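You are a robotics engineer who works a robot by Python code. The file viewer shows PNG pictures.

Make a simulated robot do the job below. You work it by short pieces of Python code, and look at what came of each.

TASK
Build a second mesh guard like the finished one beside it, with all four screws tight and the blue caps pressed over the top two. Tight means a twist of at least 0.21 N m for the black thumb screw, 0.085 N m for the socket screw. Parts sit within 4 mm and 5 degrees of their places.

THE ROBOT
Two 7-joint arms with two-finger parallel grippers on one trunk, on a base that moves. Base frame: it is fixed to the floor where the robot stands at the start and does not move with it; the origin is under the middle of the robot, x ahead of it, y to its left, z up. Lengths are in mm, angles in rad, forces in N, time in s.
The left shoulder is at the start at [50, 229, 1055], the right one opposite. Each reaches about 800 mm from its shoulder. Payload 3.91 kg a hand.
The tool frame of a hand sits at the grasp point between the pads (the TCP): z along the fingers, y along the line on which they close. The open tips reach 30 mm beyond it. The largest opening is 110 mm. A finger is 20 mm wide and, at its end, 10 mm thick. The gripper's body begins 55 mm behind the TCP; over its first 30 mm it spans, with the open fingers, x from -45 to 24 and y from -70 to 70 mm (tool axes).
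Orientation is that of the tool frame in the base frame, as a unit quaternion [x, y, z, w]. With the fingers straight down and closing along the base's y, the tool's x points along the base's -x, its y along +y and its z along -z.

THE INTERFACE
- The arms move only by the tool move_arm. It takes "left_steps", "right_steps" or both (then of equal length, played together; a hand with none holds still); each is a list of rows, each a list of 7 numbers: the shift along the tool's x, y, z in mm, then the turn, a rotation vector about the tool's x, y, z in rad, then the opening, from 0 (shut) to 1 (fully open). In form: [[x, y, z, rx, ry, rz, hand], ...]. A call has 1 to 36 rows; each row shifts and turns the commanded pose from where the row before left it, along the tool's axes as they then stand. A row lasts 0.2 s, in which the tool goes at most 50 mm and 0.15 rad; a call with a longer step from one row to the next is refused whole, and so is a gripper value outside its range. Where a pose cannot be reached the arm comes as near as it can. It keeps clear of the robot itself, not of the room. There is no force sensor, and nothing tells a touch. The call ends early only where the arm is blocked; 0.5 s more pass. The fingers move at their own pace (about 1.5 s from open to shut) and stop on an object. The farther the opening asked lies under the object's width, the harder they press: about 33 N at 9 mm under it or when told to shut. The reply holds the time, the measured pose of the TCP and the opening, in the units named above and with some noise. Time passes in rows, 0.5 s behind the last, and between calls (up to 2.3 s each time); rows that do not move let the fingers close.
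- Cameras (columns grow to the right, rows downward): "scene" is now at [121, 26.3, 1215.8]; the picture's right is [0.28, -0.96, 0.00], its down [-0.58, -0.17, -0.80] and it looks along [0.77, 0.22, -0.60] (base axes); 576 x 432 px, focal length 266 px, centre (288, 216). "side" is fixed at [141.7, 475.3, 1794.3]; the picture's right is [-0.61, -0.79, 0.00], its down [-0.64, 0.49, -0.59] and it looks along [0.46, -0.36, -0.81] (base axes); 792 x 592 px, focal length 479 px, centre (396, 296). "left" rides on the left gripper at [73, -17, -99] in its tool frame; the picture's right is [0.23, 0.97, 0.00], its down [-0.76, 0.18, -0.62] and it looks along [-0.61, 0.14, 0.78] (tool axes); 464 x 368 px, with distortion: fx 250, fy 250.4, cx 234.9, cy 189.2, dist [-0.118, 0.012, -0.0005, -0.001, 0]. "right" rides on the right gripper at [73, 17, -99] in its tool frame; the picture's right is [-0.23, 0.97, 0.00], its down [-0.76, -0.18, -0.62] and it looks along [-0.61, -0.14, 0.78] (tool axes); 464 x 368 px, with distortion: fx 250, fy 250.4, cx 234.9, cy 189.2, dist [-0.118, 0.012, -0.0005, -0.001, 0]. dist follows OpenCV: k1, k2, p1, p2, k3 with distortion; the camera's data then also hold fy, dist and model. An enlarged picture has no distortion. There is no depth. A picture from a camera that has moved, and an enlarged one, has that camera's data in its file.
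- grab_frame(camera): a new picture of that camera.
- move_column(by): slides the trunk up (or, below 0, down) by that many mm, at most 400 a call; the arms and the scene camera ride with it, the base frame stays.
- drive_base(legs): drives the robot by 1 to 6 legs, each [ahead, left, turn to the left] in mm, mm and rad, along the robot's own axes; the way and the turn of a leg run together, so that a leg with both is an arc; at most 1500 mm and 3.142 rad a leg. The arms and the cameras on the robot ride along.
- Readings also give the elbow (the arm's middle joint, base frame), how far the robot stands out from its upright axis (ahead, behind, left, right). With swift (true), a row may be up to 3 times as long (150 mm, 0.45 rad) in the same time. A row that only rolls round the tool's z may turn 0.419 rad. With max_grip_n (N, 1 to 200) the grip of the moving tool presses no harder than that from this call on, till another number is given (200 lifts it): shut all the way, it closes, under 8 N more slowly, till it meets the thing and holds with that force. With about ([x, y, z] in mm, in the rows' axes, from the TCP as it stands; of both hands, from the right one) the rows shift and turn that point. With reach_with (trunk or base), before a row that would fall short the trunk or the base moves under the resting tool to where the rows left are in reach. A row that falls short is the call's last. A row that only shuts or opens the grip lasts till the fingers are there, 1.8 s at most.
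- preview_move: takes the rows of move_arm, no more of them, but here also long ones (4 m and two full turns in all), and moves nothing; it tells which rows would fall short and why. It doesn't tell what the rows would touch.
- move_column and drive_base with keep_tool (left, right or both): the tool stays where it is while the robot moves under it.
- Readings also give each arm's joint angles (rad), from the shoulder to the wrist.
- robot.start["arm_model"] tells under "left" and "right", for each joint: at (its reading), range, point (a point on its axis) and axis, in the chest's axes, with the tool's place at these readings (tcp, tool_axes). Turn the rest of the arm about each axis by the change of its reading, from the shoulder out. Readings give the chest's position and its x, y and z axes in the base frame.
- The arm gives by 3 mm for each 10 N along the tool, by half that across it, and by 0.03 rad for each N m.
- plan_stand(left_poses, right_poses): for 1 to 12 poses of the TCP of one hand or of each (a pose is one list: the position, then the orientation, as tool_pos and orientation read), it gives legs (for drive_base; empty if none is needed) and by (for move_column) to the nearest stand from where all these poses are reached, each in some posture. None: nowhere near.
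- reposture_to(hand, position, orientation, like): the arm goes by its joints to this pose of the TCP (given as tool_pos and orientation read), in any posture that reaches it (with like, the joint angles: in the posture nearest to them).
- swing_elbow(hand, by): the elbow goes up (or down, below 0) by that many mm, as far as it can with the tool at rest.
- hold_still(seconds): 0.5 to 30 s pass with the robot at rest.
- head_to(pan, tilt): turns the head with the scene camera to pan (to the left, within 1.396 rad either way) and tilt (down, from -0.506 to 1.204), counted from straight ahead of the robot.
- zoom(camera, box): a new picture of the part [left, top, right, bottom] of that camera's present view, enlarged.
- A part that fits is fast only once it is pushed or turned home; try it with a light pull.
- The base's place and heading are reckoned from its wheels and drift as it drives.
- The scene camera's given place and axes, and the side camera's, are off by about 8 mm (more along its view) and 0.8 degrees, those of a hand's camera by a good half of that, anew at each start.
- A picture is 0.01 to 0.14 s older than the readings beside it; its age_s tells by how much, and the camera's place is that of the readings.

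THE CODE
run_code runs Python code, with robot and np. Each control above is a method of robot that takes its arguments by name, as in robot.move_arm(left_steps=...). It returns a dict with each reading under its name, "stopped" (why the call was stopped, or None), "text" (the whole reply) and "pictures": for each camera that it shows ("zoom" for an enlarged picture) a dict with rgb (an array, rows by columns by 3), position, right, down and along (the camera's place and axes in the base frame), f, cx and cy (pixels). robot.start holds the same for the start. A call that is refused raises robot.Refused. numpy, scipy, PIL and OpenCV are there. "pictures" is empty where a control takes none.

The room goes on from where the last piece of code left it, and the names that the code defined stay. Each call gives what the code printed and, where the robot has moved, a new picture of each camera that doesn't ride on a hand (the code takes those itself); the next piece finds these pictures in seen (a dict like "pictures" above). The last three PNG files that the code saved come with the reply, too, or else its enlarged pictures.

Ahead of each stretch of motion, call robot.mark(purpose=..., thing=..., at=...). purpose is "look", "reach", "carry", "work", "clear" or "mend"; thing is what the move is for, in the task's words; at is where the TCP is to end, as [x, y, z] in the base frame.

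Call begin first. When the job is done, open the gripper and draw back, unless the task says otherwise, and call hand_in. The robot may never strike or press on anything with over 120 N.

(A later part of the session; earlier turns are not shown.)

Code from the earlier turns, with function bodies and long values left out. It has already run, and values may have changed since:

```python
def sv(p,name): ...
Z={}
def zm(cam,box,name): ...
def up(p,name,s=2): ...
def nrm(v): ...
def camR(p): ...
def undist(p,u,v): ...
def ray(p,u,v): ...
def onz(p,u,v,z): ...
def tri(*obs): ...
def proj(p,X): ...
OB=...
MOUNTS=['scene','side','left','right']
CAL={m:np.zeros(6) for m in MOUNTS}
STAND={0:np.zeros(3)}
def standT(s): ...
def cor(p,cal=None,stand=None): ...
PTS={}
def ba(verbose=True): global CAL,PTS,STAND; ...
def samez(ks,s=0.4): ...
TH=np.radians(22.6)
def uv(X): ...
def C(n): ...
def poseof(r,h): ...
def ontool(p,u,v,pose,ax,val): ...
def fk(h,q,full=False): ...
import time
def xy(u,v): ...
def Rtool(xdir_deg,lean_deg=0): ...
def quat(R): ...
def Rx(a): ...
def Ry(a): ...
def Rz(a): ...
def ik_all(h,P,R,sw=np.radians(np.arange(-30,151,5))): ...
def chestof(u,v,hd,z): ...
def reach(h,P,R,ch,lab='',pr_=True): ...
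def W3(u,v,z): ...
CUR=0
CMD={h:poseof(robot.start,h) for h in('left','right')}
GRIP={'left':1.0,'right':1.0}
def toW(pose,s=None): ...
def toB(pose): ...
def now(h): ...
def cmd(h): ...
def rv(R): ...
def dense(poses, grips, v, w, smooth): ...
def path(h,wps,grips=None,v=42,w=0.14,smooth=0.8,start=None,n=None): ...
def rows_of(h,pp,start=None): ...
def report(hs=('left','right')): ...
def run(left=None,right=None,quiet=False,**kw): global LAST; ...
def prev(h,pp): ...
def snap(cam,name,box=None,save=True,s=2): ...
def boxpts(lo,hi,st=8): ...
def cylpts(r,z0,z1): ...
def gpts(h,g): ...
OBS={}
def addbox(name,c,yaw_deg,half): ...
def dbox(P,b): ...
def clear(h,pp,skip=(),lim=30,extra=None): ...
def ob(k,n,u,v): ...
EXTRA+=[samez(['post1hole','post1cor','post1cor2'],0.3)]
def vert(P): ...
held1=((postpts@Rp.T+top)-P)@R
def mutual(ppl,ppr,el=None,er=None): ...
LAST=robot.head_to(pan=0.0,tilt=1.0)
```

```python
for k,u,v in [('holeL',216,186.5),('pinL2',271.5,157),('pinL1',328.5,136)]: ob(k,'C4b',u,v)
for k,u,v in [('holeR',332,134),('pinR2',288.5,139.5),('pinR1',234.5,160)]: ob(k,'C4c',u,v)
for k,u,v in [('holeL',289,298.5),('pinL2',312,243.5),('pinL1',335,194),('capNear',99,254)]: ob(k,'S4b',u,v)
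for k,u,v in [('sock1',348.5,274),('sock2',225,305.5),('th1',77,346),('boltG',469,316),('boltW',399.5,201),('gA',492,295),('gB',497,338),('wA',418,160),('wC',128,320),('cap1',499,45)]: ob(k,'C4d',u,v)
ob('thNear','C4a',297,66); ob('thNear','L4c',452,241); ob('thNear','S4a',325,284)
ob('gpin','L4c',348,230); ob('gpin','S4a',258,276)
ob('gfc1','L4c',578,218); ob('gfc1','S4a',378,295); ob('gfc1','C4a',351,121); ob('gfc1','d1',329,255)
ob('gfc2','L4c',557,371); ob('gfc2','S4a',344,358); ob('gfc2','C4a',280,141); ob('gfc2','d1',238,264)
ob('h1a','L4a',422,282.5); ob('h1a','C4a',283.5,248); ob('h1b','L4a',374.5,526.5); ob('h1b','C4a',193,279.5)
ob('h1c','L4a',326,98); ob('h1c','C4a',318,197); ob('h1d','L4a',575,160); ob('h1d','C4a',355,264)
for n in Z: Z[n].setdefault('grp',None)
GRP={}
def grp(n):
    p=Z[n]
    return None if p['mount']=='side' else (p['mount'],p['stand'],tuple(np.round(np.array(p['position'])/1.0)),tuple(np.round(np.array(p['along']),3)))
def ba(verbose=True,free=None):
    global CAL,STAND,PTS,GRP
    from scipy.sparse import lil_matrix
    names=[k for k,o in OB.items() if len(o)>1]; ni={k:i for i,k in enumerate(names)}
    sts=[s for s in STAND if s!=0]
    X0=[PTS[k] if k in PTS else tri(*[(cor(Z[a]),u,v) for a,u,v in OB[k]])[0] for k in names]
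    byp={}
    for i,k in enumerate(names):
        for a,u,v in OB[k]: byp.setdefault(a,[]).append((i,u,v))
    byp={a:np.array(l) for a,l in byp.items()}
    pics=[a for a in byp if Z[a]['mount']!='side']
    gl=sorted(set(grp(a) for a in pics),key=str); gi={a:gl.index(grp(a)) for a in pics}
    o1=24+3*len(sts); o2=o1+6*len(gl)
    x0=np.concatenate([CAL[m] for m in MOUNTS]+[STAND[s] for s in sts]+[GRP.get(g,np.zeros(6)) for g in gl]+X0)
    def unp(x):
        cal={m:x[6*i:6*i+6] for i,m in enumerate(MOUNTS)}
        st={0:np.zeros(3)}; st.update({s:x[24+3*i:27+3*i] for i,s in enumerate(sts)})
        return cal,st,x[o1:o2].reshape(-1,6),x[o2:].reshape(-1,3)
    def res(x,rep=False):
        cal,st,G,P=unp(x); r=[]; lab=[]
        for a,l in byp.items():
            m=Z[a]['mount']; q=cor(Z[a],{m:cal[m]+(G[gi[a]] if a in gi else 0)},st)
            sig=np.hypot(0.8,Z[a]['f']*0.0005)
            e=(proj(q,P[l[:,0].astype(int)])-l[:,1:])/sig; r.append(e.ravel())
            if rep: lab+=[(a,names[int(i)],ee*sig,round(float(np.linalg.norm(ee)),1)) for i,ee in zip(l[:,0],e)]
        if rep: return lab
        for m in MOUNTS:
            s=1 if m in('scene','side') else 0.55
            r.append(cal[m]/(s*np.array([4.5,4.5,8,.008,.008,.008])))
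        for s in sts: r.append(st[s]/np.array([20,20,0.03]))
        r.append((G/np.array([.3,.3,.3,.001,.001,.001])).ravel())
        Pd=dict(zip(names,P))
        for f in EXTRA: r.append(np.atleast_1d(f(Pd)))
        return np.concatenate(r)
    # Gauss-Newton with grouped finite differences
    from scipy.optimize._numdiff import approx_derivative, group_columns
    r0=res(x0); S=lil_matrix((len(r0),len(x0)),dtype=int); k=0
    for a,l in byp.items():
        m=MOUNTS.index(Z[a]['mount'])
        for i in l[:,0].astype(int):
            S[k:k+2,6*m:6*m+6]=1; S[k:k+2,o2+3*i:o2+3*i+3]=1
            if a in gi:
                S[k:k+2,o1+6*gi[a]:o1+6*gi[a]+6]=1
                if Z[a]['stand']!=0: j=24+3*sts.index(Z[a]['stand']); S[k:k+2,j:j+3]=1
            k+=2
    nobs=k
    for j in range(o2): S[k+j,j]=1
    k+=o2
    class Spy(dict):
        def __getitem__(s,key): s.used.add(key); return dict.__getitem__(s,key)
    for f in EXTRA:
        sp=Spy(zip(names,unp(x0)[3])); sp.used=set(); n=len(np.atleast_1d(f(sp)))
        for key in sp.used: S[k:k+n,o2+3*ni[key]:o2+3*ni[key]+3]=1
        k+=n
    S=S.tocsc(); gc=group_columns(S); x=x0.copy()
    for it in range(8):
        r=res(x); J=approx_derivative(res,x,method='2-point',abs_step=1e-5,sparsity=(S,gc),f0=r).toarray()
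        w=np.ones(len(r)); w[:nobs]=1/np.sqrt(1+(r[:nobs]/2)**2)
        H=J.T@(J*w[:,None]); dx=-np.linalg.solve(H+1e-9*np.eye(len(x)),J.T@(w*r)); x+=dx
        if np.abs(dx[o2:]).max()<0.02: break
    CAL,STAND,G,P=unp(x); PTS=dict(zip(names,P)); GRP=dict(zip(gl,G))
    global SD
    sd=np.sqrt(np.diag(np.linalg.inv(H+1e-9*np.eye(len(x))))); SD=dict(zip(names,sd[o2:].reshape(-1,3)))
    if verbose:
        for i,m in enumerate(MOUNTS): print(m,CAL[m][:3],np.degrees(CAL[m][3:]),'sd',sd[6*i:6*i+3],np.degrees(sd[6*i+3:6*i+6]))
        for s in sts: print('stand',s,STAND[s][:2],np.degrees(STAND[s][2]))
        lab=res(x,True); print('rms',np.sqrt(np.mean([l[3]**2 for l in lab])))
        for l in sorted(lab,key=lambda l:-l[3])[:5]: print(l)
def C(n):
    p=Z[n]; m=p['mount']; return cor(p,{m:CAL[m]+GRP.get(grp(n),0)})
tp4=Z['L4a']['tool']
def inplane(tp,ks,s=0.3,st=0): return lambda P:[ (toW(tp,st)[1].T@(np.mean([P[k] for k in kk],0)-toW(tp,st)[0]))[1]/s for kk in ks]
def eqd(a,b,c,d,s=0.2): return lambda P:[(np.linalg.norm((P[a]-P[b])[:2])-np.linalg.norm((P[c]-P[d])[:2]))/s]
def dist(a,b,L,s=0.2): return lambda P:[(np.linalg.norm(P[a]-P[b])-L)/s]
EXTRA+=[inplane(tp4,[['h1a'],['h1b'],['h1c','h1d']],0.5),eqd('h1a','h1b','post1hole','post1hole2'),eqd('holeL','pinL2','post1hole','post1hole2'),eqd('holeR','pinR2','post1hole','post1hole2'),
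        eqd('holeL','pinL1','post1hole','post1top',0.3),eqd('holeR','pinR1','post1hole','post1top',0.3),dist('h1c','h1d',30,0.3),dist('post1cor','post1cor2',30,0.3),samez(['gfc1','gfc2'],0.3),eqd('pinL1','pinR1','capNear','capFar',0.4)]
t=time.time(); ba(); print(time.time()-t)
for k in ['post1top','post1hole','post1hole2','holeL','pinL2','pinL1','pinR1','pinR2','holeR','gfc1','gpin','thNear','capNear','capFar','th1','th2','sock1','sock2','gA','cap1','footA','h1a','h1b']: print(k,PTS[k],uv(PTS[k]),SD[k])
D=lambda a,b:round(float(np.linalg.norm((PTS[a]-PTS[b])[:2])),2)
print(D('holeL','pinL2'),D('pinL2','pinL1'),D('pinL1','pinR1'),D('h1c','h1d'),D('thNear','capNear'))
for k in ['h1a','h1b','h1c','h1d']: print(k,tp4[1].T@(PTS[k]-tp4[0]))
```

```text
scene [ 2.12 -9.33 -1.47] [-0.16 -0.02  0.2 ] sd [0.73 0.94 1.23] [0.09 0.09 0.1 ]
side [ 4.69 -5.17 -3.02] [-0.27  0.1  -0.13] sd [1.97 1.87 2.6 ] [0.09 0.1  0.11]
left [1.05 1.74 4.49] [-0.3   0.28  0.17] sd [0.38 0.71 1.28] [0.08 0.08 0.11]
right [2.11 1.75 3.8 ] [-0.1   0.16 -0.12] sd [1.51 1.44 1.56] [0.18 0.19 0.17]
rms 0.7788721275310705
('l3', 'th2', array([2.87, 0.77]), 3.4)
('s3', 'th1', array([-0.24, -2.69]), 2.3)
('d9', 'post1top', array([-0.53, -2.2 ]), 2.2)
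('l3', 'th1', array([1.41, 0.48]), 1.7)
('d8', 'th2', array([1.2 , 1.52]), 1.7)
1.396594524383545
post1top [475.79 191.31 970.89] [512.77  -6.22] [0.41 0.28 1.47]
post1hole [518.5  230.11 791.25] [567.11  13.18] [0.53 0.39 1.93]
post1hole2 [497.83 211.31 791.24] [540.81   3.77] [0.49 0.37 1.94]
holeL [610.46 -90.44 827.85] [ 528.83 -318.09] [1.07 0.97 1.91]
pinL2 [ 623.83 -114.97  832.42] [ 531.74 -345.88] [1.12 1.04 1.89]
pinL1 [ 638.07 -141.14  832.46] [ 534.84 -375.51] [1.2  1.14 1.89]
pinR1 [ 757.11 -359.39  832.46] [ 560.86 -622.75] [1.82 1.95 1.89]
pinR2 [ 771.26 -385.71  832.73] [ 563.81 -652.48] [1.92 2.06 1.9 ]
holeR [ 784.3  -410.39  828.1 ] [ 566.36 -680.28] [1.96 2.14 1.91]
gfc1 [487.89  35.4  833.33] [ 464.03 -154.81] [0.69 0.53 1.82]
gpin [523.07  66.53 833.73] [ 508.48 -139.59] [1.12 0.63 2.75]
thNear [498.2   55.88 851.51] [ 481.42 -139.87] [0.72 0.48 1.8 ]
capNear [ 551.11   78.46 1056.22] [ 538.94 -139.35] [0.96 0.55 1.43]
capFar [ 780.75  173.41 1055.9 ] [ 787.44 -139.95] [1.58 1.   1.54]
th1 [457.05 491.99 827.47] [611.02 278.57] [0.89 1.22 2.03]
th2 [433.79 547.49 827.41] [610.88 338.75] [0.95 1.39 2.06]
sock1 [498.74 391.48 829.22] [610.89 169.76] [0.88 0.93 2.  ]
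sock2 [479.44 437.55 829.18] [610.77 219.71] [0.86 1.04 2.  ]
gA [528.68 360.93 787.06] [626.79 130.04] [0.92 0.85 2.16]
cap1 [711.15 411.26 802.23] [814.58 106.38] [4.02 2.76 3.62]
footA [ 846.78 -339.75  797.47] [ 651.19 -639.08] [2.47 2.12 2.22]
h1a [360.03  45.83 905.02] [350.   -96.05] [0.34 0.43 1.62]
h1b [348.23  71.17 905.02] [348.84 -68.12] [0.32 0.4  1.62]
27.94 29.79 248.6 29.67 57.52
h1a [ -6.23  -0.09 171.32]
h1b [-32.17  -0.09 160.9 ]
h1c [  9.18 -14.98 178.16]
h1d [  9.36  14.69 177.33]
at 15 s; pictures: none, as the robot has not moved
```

```python
ZT=785.0
for n in ['table','guard','guardbase','post2','panel','phold','toprail','baserail','footL','footR','sholder']: OBS[n][0][2]+=4.5
def basepose():
    x,y,th=LAST['robot x, y, heading']; Rs,ts=standT(STAND[CUR]); p=Rs@np.array([x,y,0])+ts; return p[0],p[1],th+STAND[CUR][2]
def leg(p0,p1):
    th=p1[2]-p0[2]; d=Rz(-p0[2])[:2,:2]@(np.array(p1[:2])-p0[:2])
    V=np.eye(2) if abs(th)<1e-6 else np.array([[np.sin(th),-(1-np.cos(th))],[1-np.cos(th),np.sin(th)]])/th
    return [*map(float,np.linalg.solve(V,d)),float(th)]
def sweep(h,legs,extra=None,lim=60):
    x,y,th=basepose(); P,R=now(h); Pl=Rz(-th)@(P-[x,y,0]); Rl=Rz(-th)@R; pp=[]
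    for a,l,t in legs:
        for i in range(20):
            th+=t/40; d=Rz(th)@np.array([a,l,0])/20; x+=d[0];y+=d[1]; th+=t/40
            pp.append((Rz(th)@Pl+[x,y,0],Rz(th)@Rl,GRIP[h]))
    return clear(h,pp,lim=lim,extra=extra)
def ride(old):
    # carry the commanded poses along with the chest
    c0=np.array(old['chest position']);R0=np.array(old['chest axes']).T;c1=np.array(LAST['chest position']);R1_=np.array(LAST['chest axes']).T
    for h in CMD:
        P0,Q0=poseof(old,h);P1,Q1=poseof(LAST,h); dR=Q1@Q0.T
        CMD[h]=(P1+dR@(CMD[h][0]-P0),dR@CMD[h][1])
def column(by):
    global LAST
    old=LAST; LAST=robot.move_column(by=float(by)); ride(old); print(LAST['stopped'],LAST['chest position'])
def drive(legs):
    global LAST,CUR
    old=LAST; LAST=robot.drive_base(legs=legs); ride(old); n=max(STAND)+1; STAND[n]=STAND[CUR].copy(); CUR=n; print(LAST['text'])
A_=(*xy(130,90),TH+np.radians(25)); lg=[leg(basepose(),A_)]; print(lg)
tgt=PTS['th2']+[0,0,15]
robot.mark(purpose='reach',thing='black thumb screw',at=tgt.tolist())
column(60)
bl=sweep('left',lg,held1); br=sweep('right',lg)
if all(v[0]>25 for v in list(bl.values())+list(br.values())):
    drive(lg); report()
```

```text
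[[137.8247600294588, 92.4397115297942, 0.8317767239493009]]
None [-0.4, 1.5, 1114.7]
clear {}
clear {}
time_s: 19.6
left_tool_pos: [238.5, 449.2, 1124.9]
left_orientation: [0.97, -0.149, 0.189, 0.028]
left_finger_gap: 29.9
left_joint angles: [2.299, 0.845, -1.674, 2.161, -1.002, 1.297, 0.197]
left_elbow: [-102.2, 595.3, 1257.5]
right_tool_pos: [522.8, 255.4, 1175.3]
right_orientation: [0.623, 0.782, -0.001, 0.0]
right_finger_gap: 55.8
right_joint angles: [2.421, 0.871, -1.843, 1.763, -0.965, 1.852, -0.063]
right_elbow: [551.3, -30.4, 1272.2]
trunk travel left (down, up): [-334.0, 169.0]
robot x, y, heading: [88.3, 132.0, 0.83]
stands out: [467.0, 295.0, 509.0, 522.0]
chest position: [87.1, 134.7, 1114.1]
chest axes: [[0.6761, 0.7368, -0.0002], [-0.7368, 0.6761, -0.0002], [0.0, 0.0003, 1.0]]
head pan, tilt: [0.0, 1.0]
left P [ 238.5  449.2 1124.9] err [ 1.31 -0.93  1.3 ] rot err mrad [ 3.26 -1.27  1.53] gap 29.9 q [ 2.3   0.84 -1.67  2.16 -1.    1.3   0.2 ] elb [-102.2, 595.3, 1257.5]
right P [ 522.8  255.4 1175.3] err [ 0.79 -0.32  0.4 ] rot err mrad [-1.93  0.51  3.16] gap 55.8 q [ 2.42  0.87 -1.84  1.76 -0.96  1.85 -0.06] elb [551.3, -30.4, 1272.2]
at 20 s; pictures: scene, side
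```

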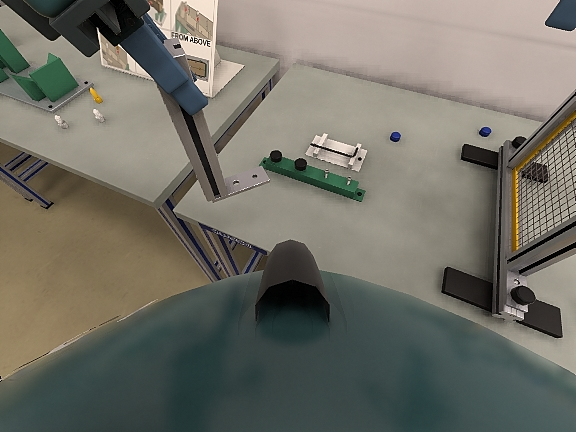

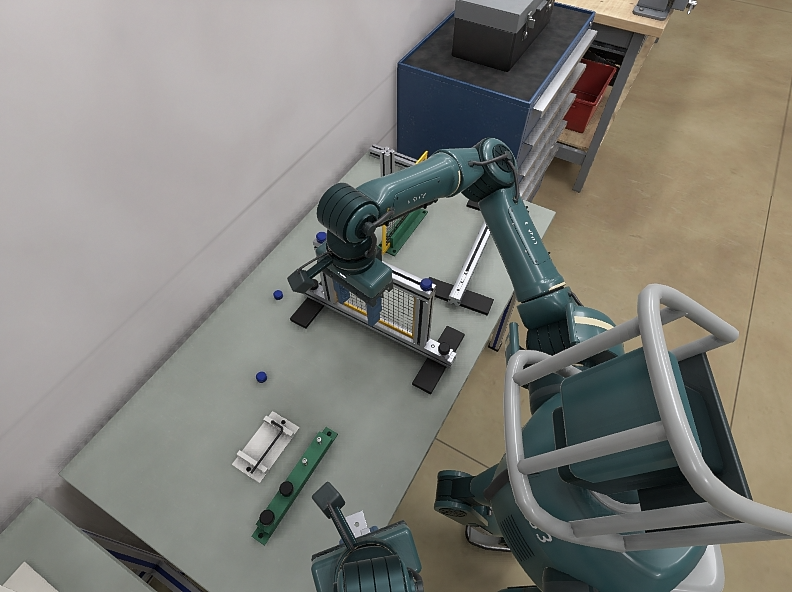

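```python
snap('scene','C5a',[255,120,375,210]); snap('scene','C5b',[470,255,566,340]); snap('scene','C5c',[85,0,245,120])
```

```text
at 20 s; pictures: C5a.png, C5b.png, C5c.png
```

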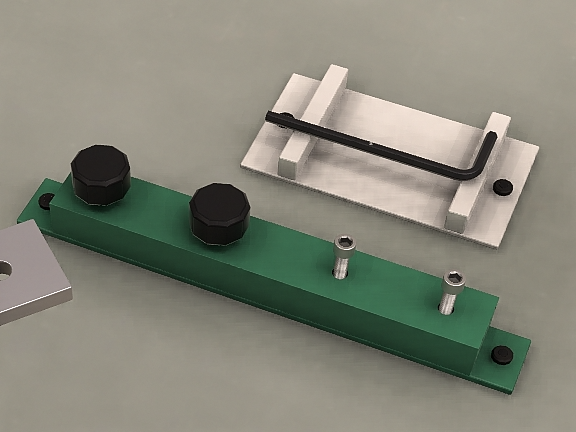

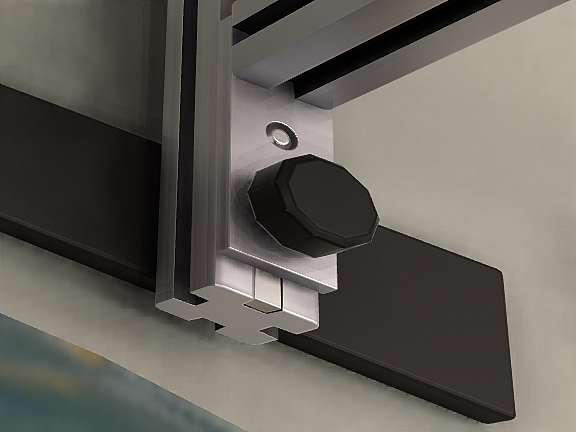

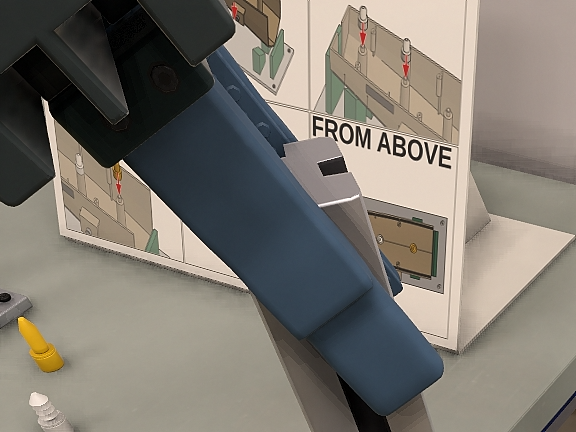

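```python
snap('scene','C5d',[385,105,535,190]); snap('side','S5a',[240,470,320,545])
```

```text
at 20 s; pictures: C5d.png, S5a.png
```

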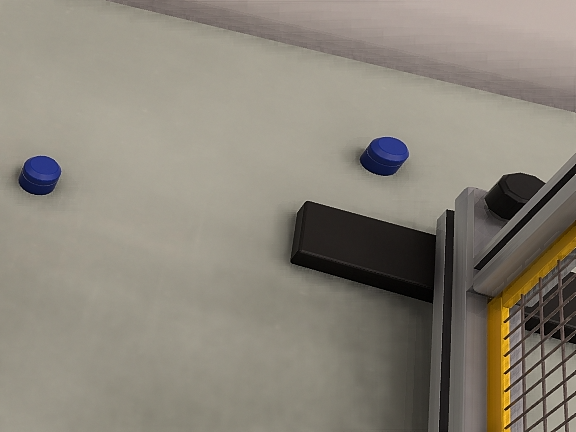

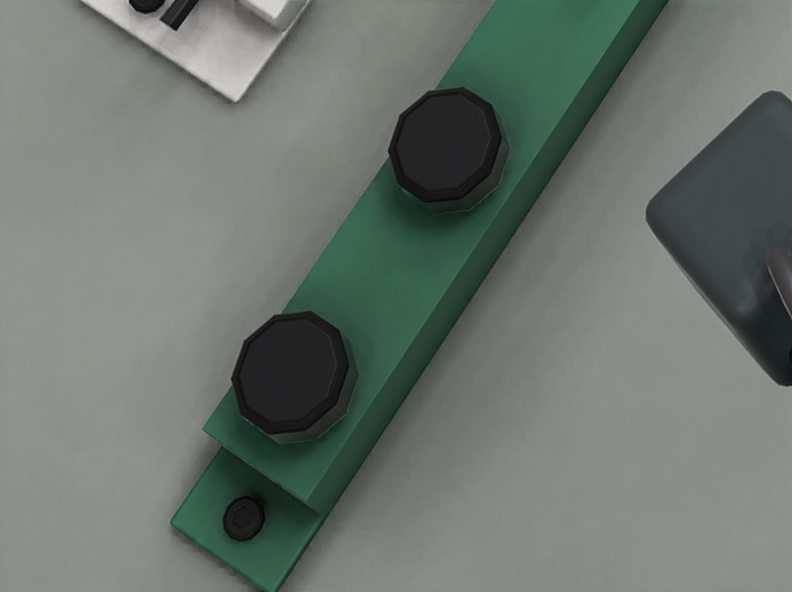

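```python
for k,u,v in [('th2',100,163),('th1',219.5,202),('sock2',345,242),('sock1',454.5,277.5),('boltG',503,353),('boltW',503,185.5),('wA',540,146),('wB',498.5,245),('wC',240,164),('gA',531,341),('gB',511,391),('gC',16,219)]: ob(k,'C5a',u,v)
for k,u,v in [('gpin',281,137),('thNear',330,199),('gfc1',336,290),('gfc2',229,247)]: ob(k,'C5b',u,v)
ob('cap1','C5d',42,164); ob('cap2','C5d',389,146); ob('cap2','d6',98,408)
for k in('th1','th2'): OB[k]=[o for o in OB[k] if o[0] not in('s3','l3')]
ob('th1','S5a',445,144.5); ob('th2','S5a',290,371.5)
EXTRA.append(samez(['cap1','cap2'],0.5))
ba()
for k in ['th1','th2','sock1','sock2','gA','cap1','cap2','holeL','holeR','thNear','gfc1']: print(k,PTS[k],uv(PTS[k]),SD[k])
c=C('S5a'); z=PTS['th2'][2]-1.5
for k,vs in [('th2',[(311,311),(340,330),(350,366),(337,404),(305,430),(269,434),(241,414),(231,377),(243,340),(275,314)]),('th1',[(464,87),(492,104),(501,139),(490,176),(459,200),(424,203),(397,185),(388,150),(400,114),(430,90)])]:
    V=np.array([onz(c,u,v,z) for u,v in vs]); ctr=V.mean(0); d=V-ctr; a=np.degrees(np.arctan2(d[:,1],d[:,0])); print(k,ctr,np.linalg.norm(d,axis=1).mean(),(a%36).round(1))
print('holder top', tri((C('S5a'),203,429),(C('C5a'),72,172)), tri((C('S5a'),308,500),(C('C5a'),51,203)))
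```

```text
scene [ 2.48 -9.43 -1.6 ] [-0.28 -0.04  0.25] sd [0.72 0.94 1.2 ] [0.08 0.08 0.1 ]
side [ 4.48 -6.47 -3.59] [-0.35  0.11 -0.11] sd [1.86 1.75 2.54] [0.09 0.1  0.11]
left [1.11 1.17 5.36] [-0.32  0.28  0.17] sd [0.38 0.69 1.25] [0.08 0.08 0.1 ]
right [1.87 1.46 3.77] [-0.06  0.11 -0.09] sd [1.5  1.43 1.56] [0.18 0.18 0.17]
stand 1 [-4.86 -3.85] -0.3863778617923628
rms 0.7802614606783214
('l1', 'cap1', array([0.37, 2.11]), 2.5)
('C5d', 'cap1', array([1.12, 1.72]), 2.2)
('d6', 'cap2', array([-2.78,  1.86]), 2.0)
('S5a', 'th1', array([-0.35, -3.47]), 1.7)
('C5d', 'cap2', array([1.07, 1.07]), 1.6)
th1 [457.42 493.11 826.81] [611.79 279.46] [0.87 1.16 1.91]
th2 [434.11 548.61 827.05] [611.61 339.65] [0.94 1.33 1.93]
sock1 [498.81 391.69 828.64] [611.03 169.93] [0.85 0.89 1.89]
sock2 [479.52 437.73 828.62] [610.92 219.84] [0.84 1.01 1.89]
gA [528.8  361.12 786.32] [626.97 130.17] [0.88 0.8  2.03]
cap1 [718.2  416.3  796.83] [823.03 108.33] [2.1  1.47 2.38]
cap2 [899.24 270.08 797.2 ] [933.98 -96.23] [2.42 1.15 2.39]
holeL [611.03 -90.96 826.2 ] [ 529.15 -318.79] [1.04 0.92 1.85]
holeR [ 784.5  -411.31  826.38] [ 566.19 -681.21] [1.89 2.   1.85]
thNear [497.74  55.53 851.28] [ 480.86 -140.02] [0.67 0.46 1.69]
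gfc1 [487.86  35.3  832.12] [ 463.96 -154.89] [0.65 0.51 1.72]
th2 [434.27 548.73 825.55] 13.966856831508153 [22.5 22.  21.7 22.4 21.8 22.5 22.7 21.3 23.  22.4]
th1 [457.12 493.57 825.55] 13.985494023186575 [22.1 23.  22.  21.3 20.6 21.3 22.9 21.9 21.5 20.9]
holder top (array([441.31, 574.95, 798.44]), array([2.66, 2.66])) (array([412.53, 560.42, 806.89]), array([0.37, 0.37]))
at 20 s; pictures: none, as the robot has not moved
```

```python
AL=20
def knobpose(top,xd,depth=11.5,al=None):
    R=Rtool(xd,al or AL); l=np.radians(al or AL)
    # tool axis meets the knob axis 5.5 mm under the top; tip centre lies `depth` under the top
    zt=30-(depth-5.5)/np.cos(l); return np.array(top)+[0,0,-5.5]-zt*R[:,2],R
Pk,Rk=knobpose(PTS['th2'],-49.7)
P0,R0=cmd('right'); x0=np.degrees(np.arctan2(R0[1,0],R0[0,0])); print(x0,Pk)
pre=Pk+[0,0,45]
wps=[(P0*0.6+pre*0.4+[0,0,35],Rtool(x0-65,5)),(pre+[8,-25,65],Rtool(-35,17)),(pre,Rk)]
pp=path('right',wps,0.42); print(len(pp))
b=clear('right',pp,lim=50); mutual([(*cmd('left'),0.27)],pp,held1); r=prev('right',pp)
if 'every row' in r['text']:
    robot.mark(purpose='reach',thing='black thumb screw',at=pre.tolist())
    run(right=pp); snap('right','R6')
```

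```text
102.34590162608502 [439.34 542.45 843.74]
23
clear {('fing', 'sholder'): (48.7, 22)}
hands apart 103.5 20
every row is in reach
right P [439.96 541.81 888.5 ] err [ 0.63 -0.64 -0.24] rot err mrad [-0.37  0.58  1.67] gap 46.7 q [ 1.89  0.1  -2.29  1.24 -0.73  0.81  2.41] elb [502.2, 225.0, 1198.9]
at 25 s; pictures: scene, side, R6.png
```

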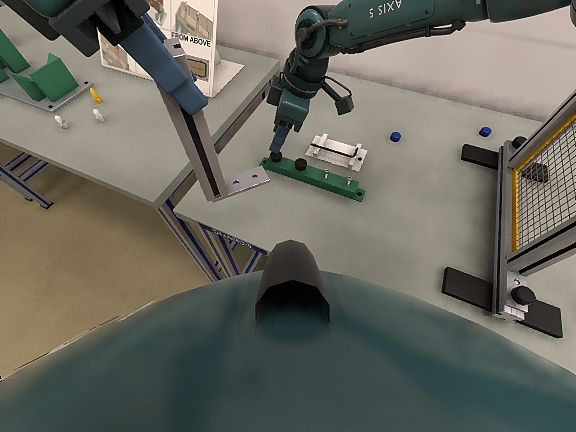

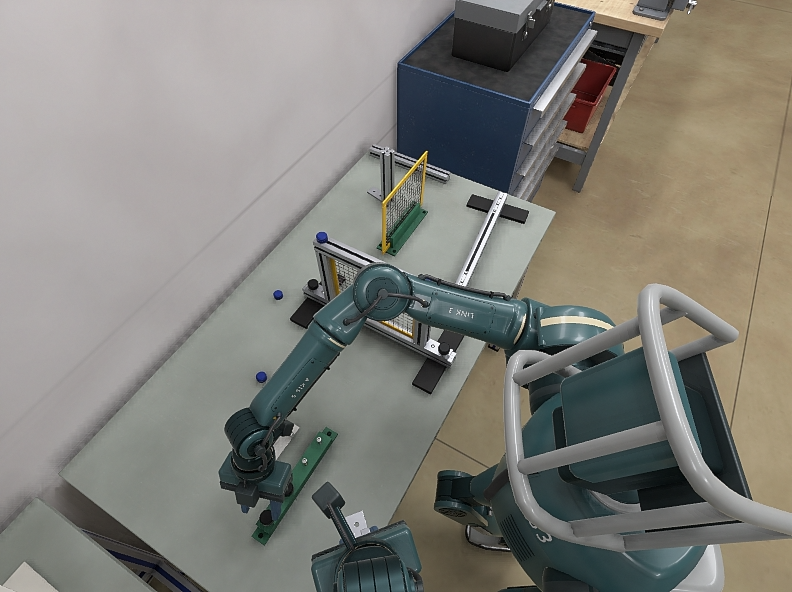

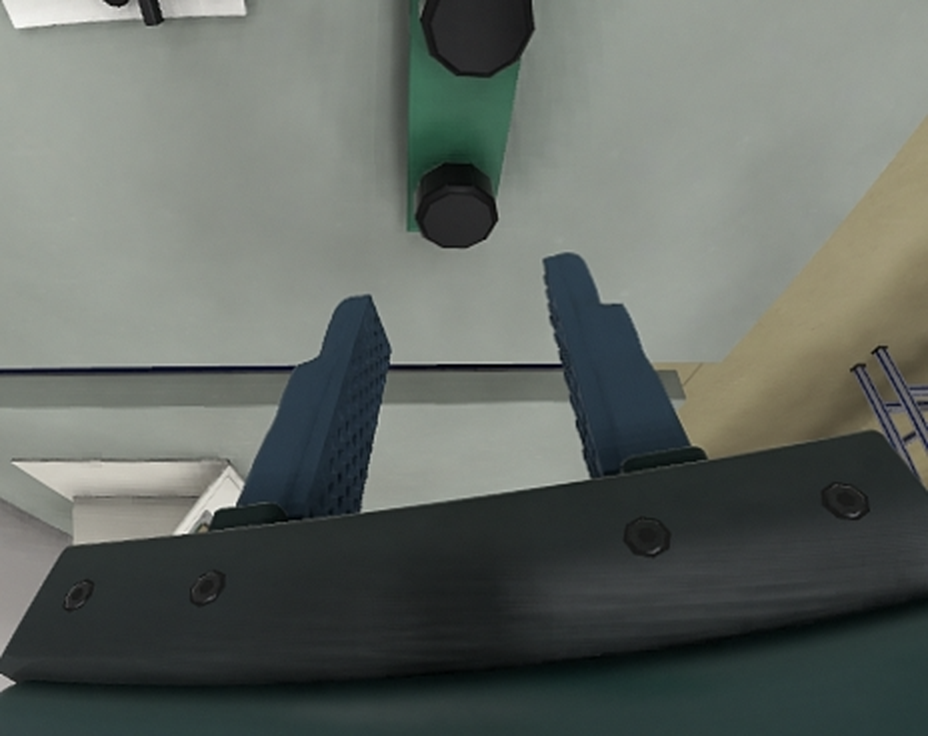

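```python
snap('right','R6a',[175,65,295,165]); snap('right','R6b',[190,0,290,80]); snap('scene','C6a',[240,105,336,177])
```

```text
at 25 s; pictures: R6a.png, R6b.png, C6a.png
```

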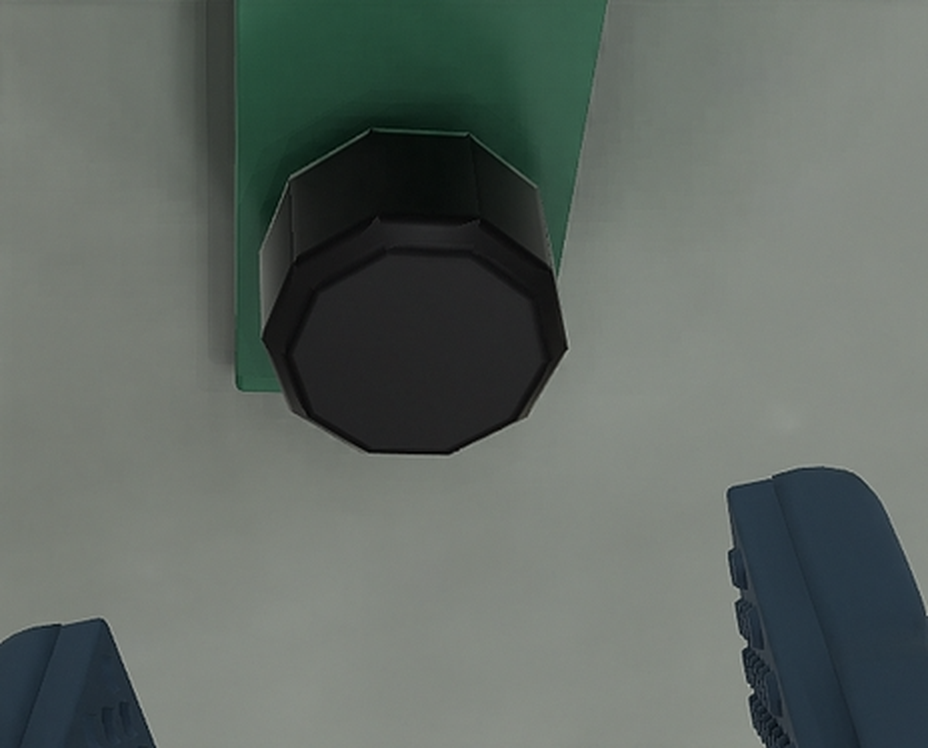

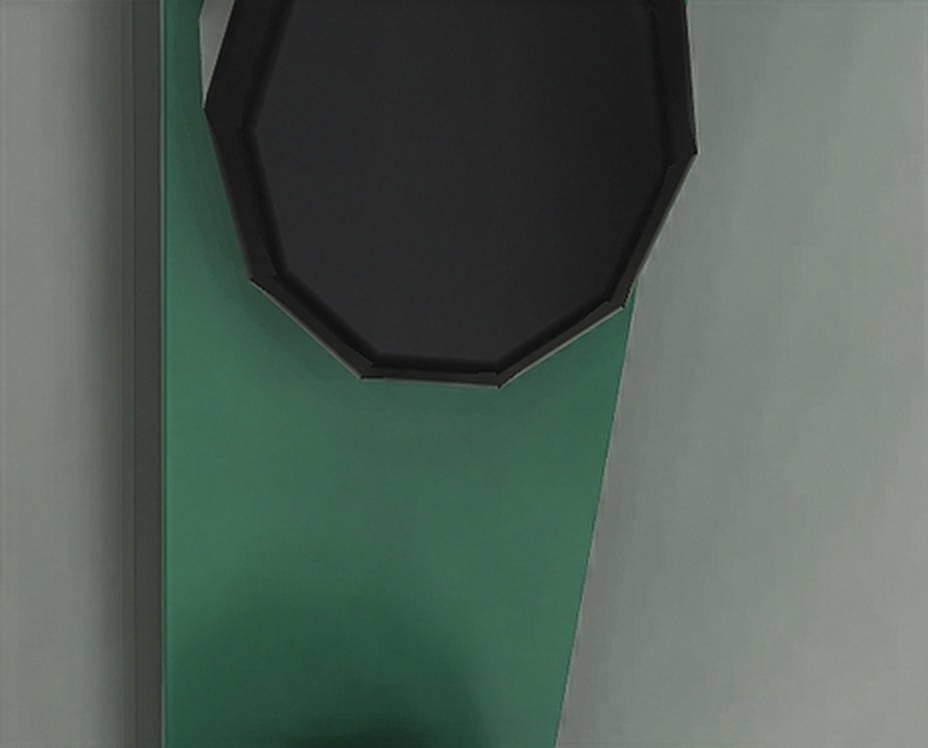

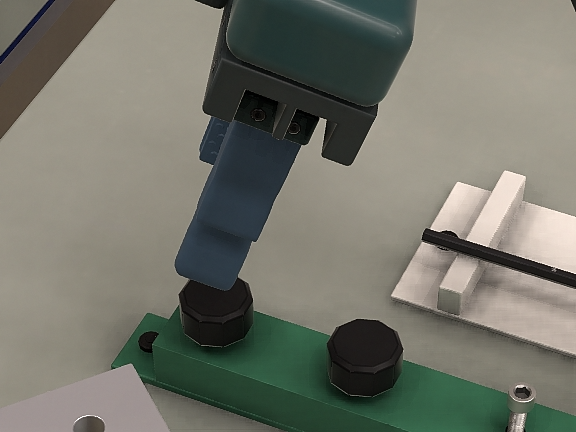

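```python
ringS={'th2':[(311,311),(340,330),(350,366),(337,404),(305,430),(269,434),(241,414),(231,377),(243,340),(275,314)],'th1':[(464,87),(492,104),(501,139),(490,176),(459,200),(424,203),(397,185),(388,150),(400,114),(430,90)]}
ringR={'th2':('R6a',[(378,218),(479,222),(553,269),(568,347),(528,417),(293,412),(262,338),(295,260)]),'th1':('R6b',[(204,109),(251,279),(361,377),(500,386),(623,307),(697,152)])}
for k,(n,vs) in ringR.items():
    V=np.array([onz(C('S5a'),u,v,825) for u,v in ringS[k]]); ks=[]
    for u,v in vs:
        X=onz(C(n),u/2,v/2,825); i=np.argmin(np.linalg.norm(V-X,axis=1)); kk='%sv%d'%(k,i); ks.append(kk)
        ob(kk,n,u,v); ob(kk,'S5a',*ringS[k][i])
    EXTRA.append(samez(ks,0.4))
ob('th2','R6a',418,346)
def tipcon(n,ua,ub,gap):
    # ua: pad tip corner on the -y finger, ub: on the +y finger (camera side corners)
    tp=Z[n]['tool']; st=Z[n]['stand']; a,b='tipA'+n,'tipB'+n
    for k,uv_,s in((a,ua,-1),(b,ub,1)):
        ob(k,n,*uv_); OB[k]=OB[k]*2; P,R=toW(tp,st); PTS[k]=P+R@np.array([9,s*gap/2,29])
    def f(Pd,st=st):
        P,R=toW(tp,st); A=R.T@(Pd[a]-P); B=R.T@(Pd[b]-P)
        return [(A[1]+B[1])/0.5,(B[1]-A[1]-gap)/1.5,(A[0]-B[0])/0.3,(A[2]-B[2])/0.3,(A[0]-9)/1.2,(A[2]-29)/1.2]
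    return f
def tipcheck(n,ua,ub,gap):
    c=C(n); tp=toW(Z[n]['tool'],Z[n]['stand'])
    print(n,'gap/2',gap/2,[ontool(c,u/2,v/2,tp,2,29.5) for u,v in(ua,ub)])
tipcheck('R6a',(103,619),(727,489),46.7)
ba()
tipcheck('R6a',(103,619),(727,489),46.7); tipcheck('L3b',(291,97),(632,170),29.9)
for k in ['th1','th2','th2v0','holeL','holeR']: print(k,PTS.get(k),SD.get(k))
c=C('R6a'); P,R=now('right'); print('knob in tool',R.T@(PTS['th2']-P))
for (u,v),(u2,v2) in [((378,218),(372,128)),((479,222),(468,133)),((553,269),(537,187))]:
    X=onz(c,u/2,v/2,PTS['th2v0'][2] if 'th2v0' in PTS else 825); o,d=ray(c,u2/2,v2/2); t=((X-o)[:2]@d[:2])/(d[:2]@d[:2]); print(X,o+t*d)
```

```text
R6a gap/2 23.35 [array([  8.42, -27.09,  29.5 ]), array([ 8.26, 22.01, 29.5 ])]
scene [ 2.5  -9.61 -1.58] [-0.27 -0.06  0.23] sd [0.69 0.86 1.17] [0.08 0.08 0.09]
side [ 4.4  -6.76 -4.1 ] [-0.36  0.1  -0.14] sd [1.82 1.71 2.39] [0.09 0.1  0.11]
left [1.09 1.16 5.23] [-0.32  0.29  0.15] sd [0.38 0.59 1.13] [0.08 0.08 0.1 ]
right [2.59 1.86 2.86] [-0.03  0.05 -0.13] sd [1.09 1.28 1.16] [0.15 0.16 0.16]
stand 1 [-4.96 -4.36] -0.3646394106557649
rms 0.7469196000165539
('l1', 'cap1', array([0.41, 2.07]), 2.5)
('C5d', 'cap1', array([1.18, 1.86]), 2.3)
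('d6', 'cap2', array([-2.97,  1.86]), 2.1)
('C5d', 'cap2', array([1.08, 1.16]), 1.7)
('S5a', 'th1', array([-0.44, -3.55]), 1.7)
R6a gap/2 23.35 [array([  8.12, -26.76,  29.5 ]), array([ 7.98, 22.74, 29.5 ])]
L3b gap/2 14.95 [array([  7.13, -15.08,  29.5 ]), array([ 7.01, 17.94, 29.5 ])]
th1 [457.44 493.37 826.61] [0.84 1.01 1.39]
th2 [434.1  548.86 826.79] [0.87 1.12 1.37]
th2v0 [442.93 538.68 826.34] [0.87 1.09 1.41]
holeL [611.1  -90.8  826.43] [0.91 0.79 1.49]
holeR [ 784.8  -411.1   826.61] [1.65 1.72 1.51]
knob in tool [12.32 -0.81 61.18]
[442.93 538.72 826.34] [442.85 538.67 814.12]
[435.08 535.51 826.34] [435.07 535.5  814.19]
[427.01 536.96 826.34] [427.23 537.13 815.01]
at 25 s; pictures: none, as the robot has not moved
```

```python
EXTRA.append(tipcon('R6a',(103,619),(727,489),46.7+2.4))
EXTRA.append(tipcon('L3b',(291,97),(632,170),29.9+2.4))
ba()
tipcheck('R6a',(103,619),(727,489),46.7); tipcheck('L3b',(291,97),(632,170),29.9)
for k in ['th1','th2','th2v0','holeL','holeR','post1top']: print(k,PTS.get(k),SD.get(k))
P,R=now('right'); print('knob in tool',R.T@(PTS['th2']-P))
tp=Z['L3b']['tool']; print('held top',tp[1].T@(onz(C('L3b'),453/2,478/2,PTS['post1top'][2])-tp[0]))
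for k in ['h1a','h1b']: print(k,tp4[1].T@(PTS[k]-tp4[0]))
ctr=np.mean([PTS['th2v%d'%i] for i in (0,5,1,6,2,7) if 'th2v%d'%i in PTS],0); print([k for k in PTS if k.startswith('th2v')],ctr)
```

```text
scene [ 2.89 -9.6  -0.3 ] [-0.28 -0.14  0.13] sd [0.64 0.79 0.94] [0.08 0.07 0.08]
side [ 5.25 -5.44 -1.41] [-0.34  0.04 -0.27] sd [1.72 1.61 1.83] [0.08 0.09 0.08]
left [0.56 0.9  6.13] [-0.3   0.37  0.04] sd [0.32 0.53 0.95] [0.08 0.07 0.09]
right [3.37 1.73 3.8 ] [-0.05  0.09 -0.22] sd [0.99 1.09 1.04] [0.15 0.16 0.14]
stand 1 [-5.05 -5.28] -0.34032469220390715
rms 0.7368348063948211
('l1', 'cap1', array([0.4 , 2.14]), 2.6)
('C5d', 'cap1', array([1.25, 1.81]), 2.3)
('d6', 'cap2', array([-2.94,  1.96]), 2.2)
('C5d', 'cap2', array([1.12, 1.11]), 1.7)
('S5a', 'th1', array([-0.41, -3.57]), 1.7)
R6a gap/2 23.35 [array([  7.76, -25.78,  29.5 ]), array([ 7.73, 23.4 , 29.5 ])]
L3b gap/2 14.95 [array([  7.25, -15.87,  29.5 ]), array([ 7.22, 16.9 , 29.5 ])]
th1 [456.27 492.48 826.68] [0.55 0.77 1.12]
th2 [432.84 547.71 826.88] [0.53 0.79 1.07]
th2v0 [441.65 537.6  826.41] [0.52 0.79 1.12]
holeL [611.23 -89.8  826.28] [0.88 0.57 1.28]
holeR [ 785.3  -409.01  826.5 ] [1.6  1.23 1.3 ]
post1top [475.81 191.63 969.48] [0.3  0.26 0.96]
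knob in tool [11.88 -0.06 61.25]
held top [  5.41  -0.2  -18.39]
h1a [ -6.39  -0.2  172.06]
h1b [-32.27  -0.14 161.63]
['th2v0', 'th2v1', 'th2v2', 'th2v3', 'th2v4', 'th2v7', 'th2v8', 'th2v9'] [435.23 541.87 826.37]
at 25 s; pictures: none, as the robot has not moved
```

```python
def perr(h): return now(h)[0]-cmd(h)[0]
Pk,Rk=knobpose(PTS['th2'],-49.4)
robot.mark(purpose='reach',thing='black thumb screw',at=Pk.tolist())
pp=path('right',[(Pk-perr('right')*0.7,Rk)],0.36,v=22)
run(right=pp); print('to go',Pk-now('right')[0])
snap('right','R7a',[170,90,300,200]); snap('scene','C7a',[240,115,336,187])
```

```text
right P [438.2  543.26 843.  ] err [ 0.54  1.23 -0.73] rot err mrad [-0.37  0.58 -2.77] gap 40.6 q [ 1.8   0.07 -2.31  1.2  -0.76  0.74  2.4 ] elb [499.7, 235.0, 1172.2]
to go [-0.1  -1.68  0.57]
at 26 s; pictures: scene, side, R7a.png, C7a.png
```

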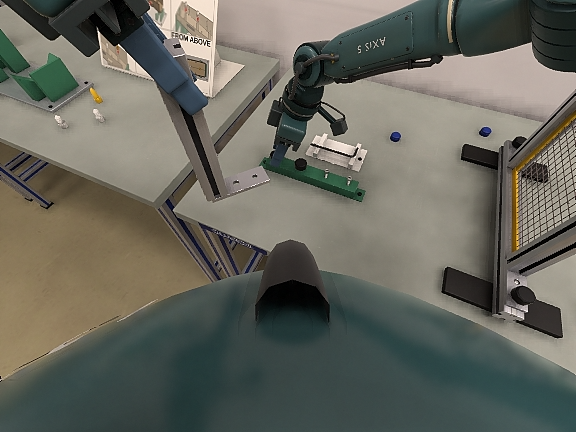

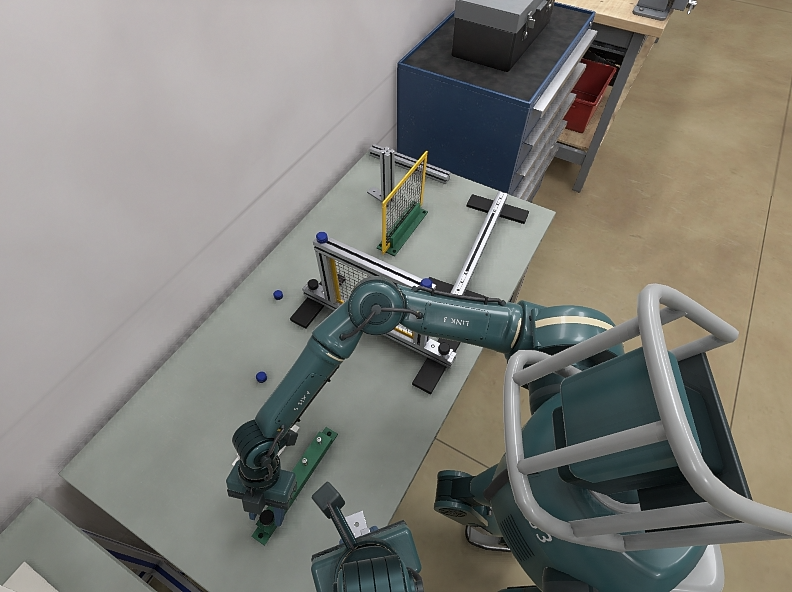

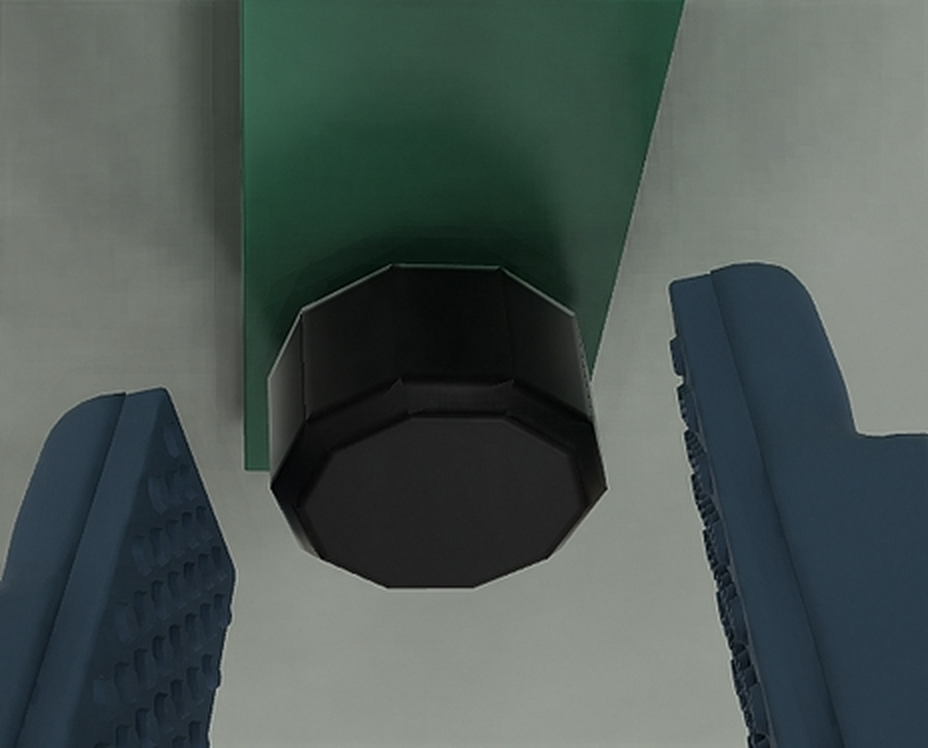

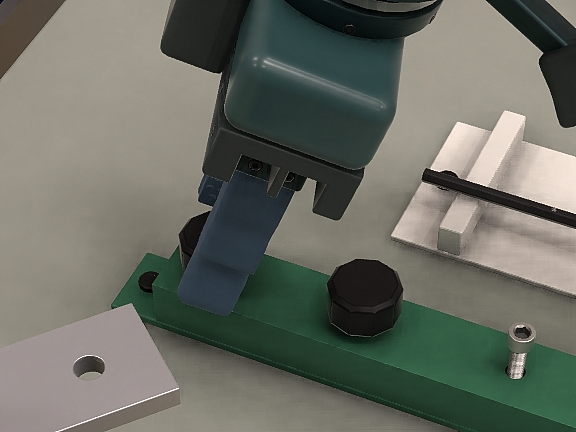

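```python
def match(k,n,vs,z):
    V=np.array([onz(C('S5a'),u,v,z) for u,v in ringS[k]])
    for u,v in vs:
        X=onz(C(n),u/2,v/2,z); i=np.argmin(np.linalg.norm(V-X,axis=1)); ob('%sv%d'%(k,i),n,u,v)
match('th2','R7a',[(403,380),(513,381),(591,422),(607,488),(270,484),(307,420)],826.4)
ba(False); print(PTS['th2'])
Pk,Rk=knobpose(PTS['th2'],-49.4); d=Pk-now('right')[0]; print(d)
P,R=cmd('right'); P=P+d
run(right=[(P,R,0.30),(P,R,0.0)])
snap('right','R8a',[170,90,300,200],save=False)
if 22<LAST['right_finger_gap']<29:
    robot.mark(purpose='carry',thing='black thumb screw',at=(P+[0,0,45]).tolist())
    run(right=path('right',[(P+[0,0,45],R)],0.0,v=15))
    snap('right','R9a',[170,70,300,190]); snap('scene','C9a',[240,105,336,177])
```

```text
[432.42 546.72 827.56]
[-0.62 -2.15  1.25]
right P [437.78 539.74 844.9 ] err [ 0.64  0.38 -0.09] rot err mrad [-1.5   0.34  4.56] gap 26.5 q [ 1.8   0.08 -2.31  1.21 -0.76  0.74  2.39] elb [502.7, 236.5, 1168.6]
right P [436.48 540.45 889.8 ] err [-0.65  1.09 -0.19] rot err mrad [-1.5   0.34  4.56] gap 26.5 q [ 1.89  0.1  -2.28  1.25 -0.73  0.81  2.41] elb [500.1, 223.9, 1200.1]
at 29 s; pictures: scene, side, R9a.png, C9a.png
```

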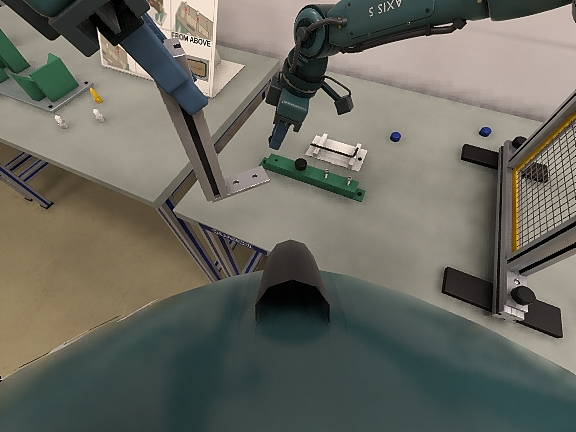

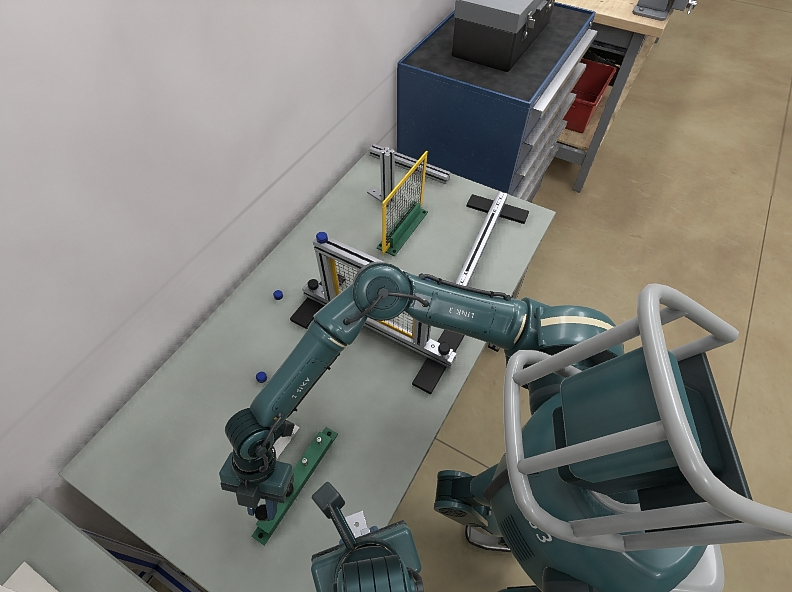

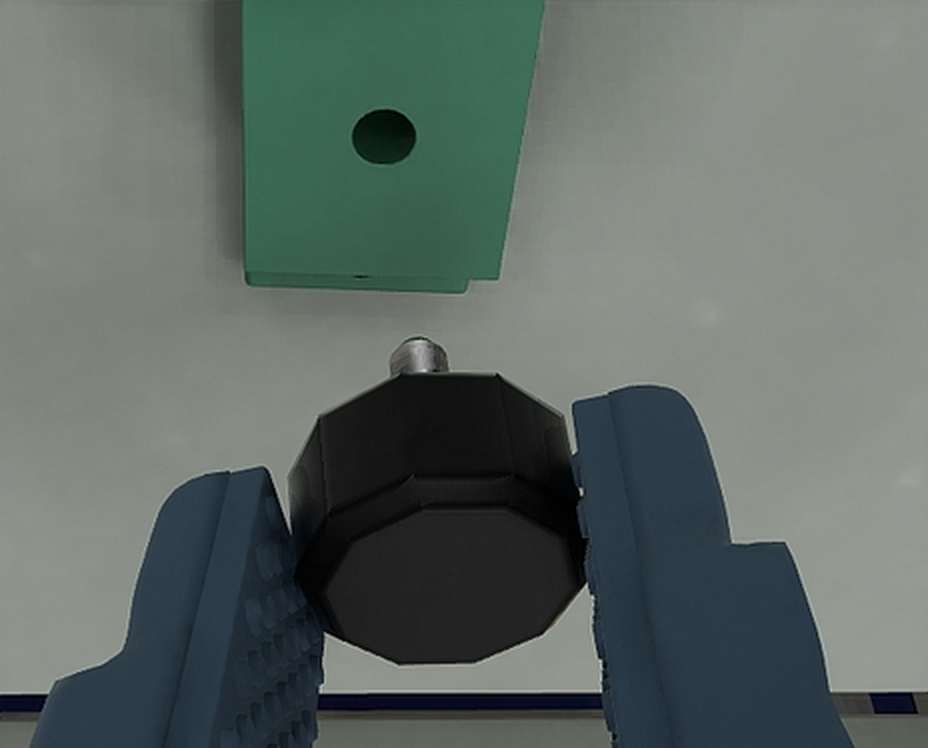

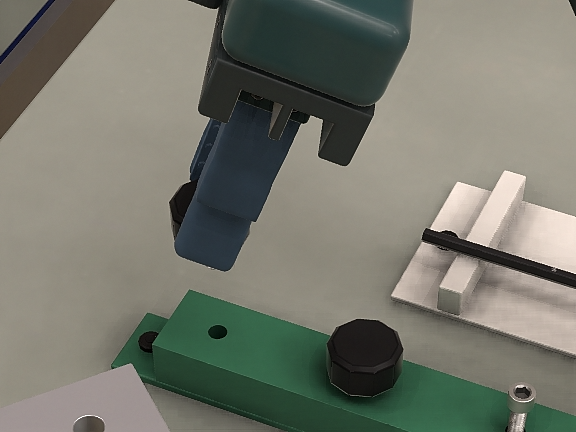

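```python
def RF(p,xd=None,lean=0):
    x,y,th=basepose(); P=Rz(th)@np.array(p,float)+[x,y,0]
    return P if xd is None else (P,Rtool(xd+np.degrees(th),lean))
scr=boxpts([-14,-14,15],[14,14,50])
P,R=cmd('right'); Pe,Re=RF([350,-290,1160],-45,20)
pp=path('right',[(P*0.75+Pe*0.25+[0,0,60],Rtool(-38,20)),(P*0.35+Pe*0.65+[0,0,80],Rtool(-15,20)),(Pe,Re)],0.0,v=46); print(len(pp))
b=clear('right',pp,lim=50,extra=scr); mutual([(*cmd('left'),0.27)],pp,held1); r=prev('right',pp)
ok='every row' in r['text'] and all(v[0]>25 for k,v in b.items() if v[1]>1)
if ok:
    robot.mark(purpose='carry',thing='black thumb screw',at=Pe.tolist())
    run(right=pp)
    Bm=(*xy(100,-320),TH); B_=(*xy(195,-440),TH)
    lg=[leg(basepose(),Bm),leg(Bm,B_)]; print(lg)
    bl=sweep('left',lg,held1,80); br=sweep('right',lg,scr,80)
```

```text
14
clear {('held', 'sholder'): (31.7, 0)}
hands apart 99.9 1
every row is in reach
right P [ 537.22  190.15 1159.6 ] err [ 1.2   0.93 -0.4 ] rot err mrad [-3.77 -3.37  2.78] gap 26.5 q [ 2.52  1.05 -2.07  1.72 -0.72  1.9   1.51] elb [551.9, -80.6, 1245.8]
[[-115.48153418352878, -394.12062221069226, -0.429671935537798], [94.99999999999996, -119.99999999999997, 0.0]]
clear {('held', 'guard'): (24.0, 14), ('fing', 'guard'): (73.0, 15)}
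clear {('held', 'guard'): (50.3, 3), ('fing', 'guard'): (70.4, 3)}
at 32 s; pictures: scene, side
```

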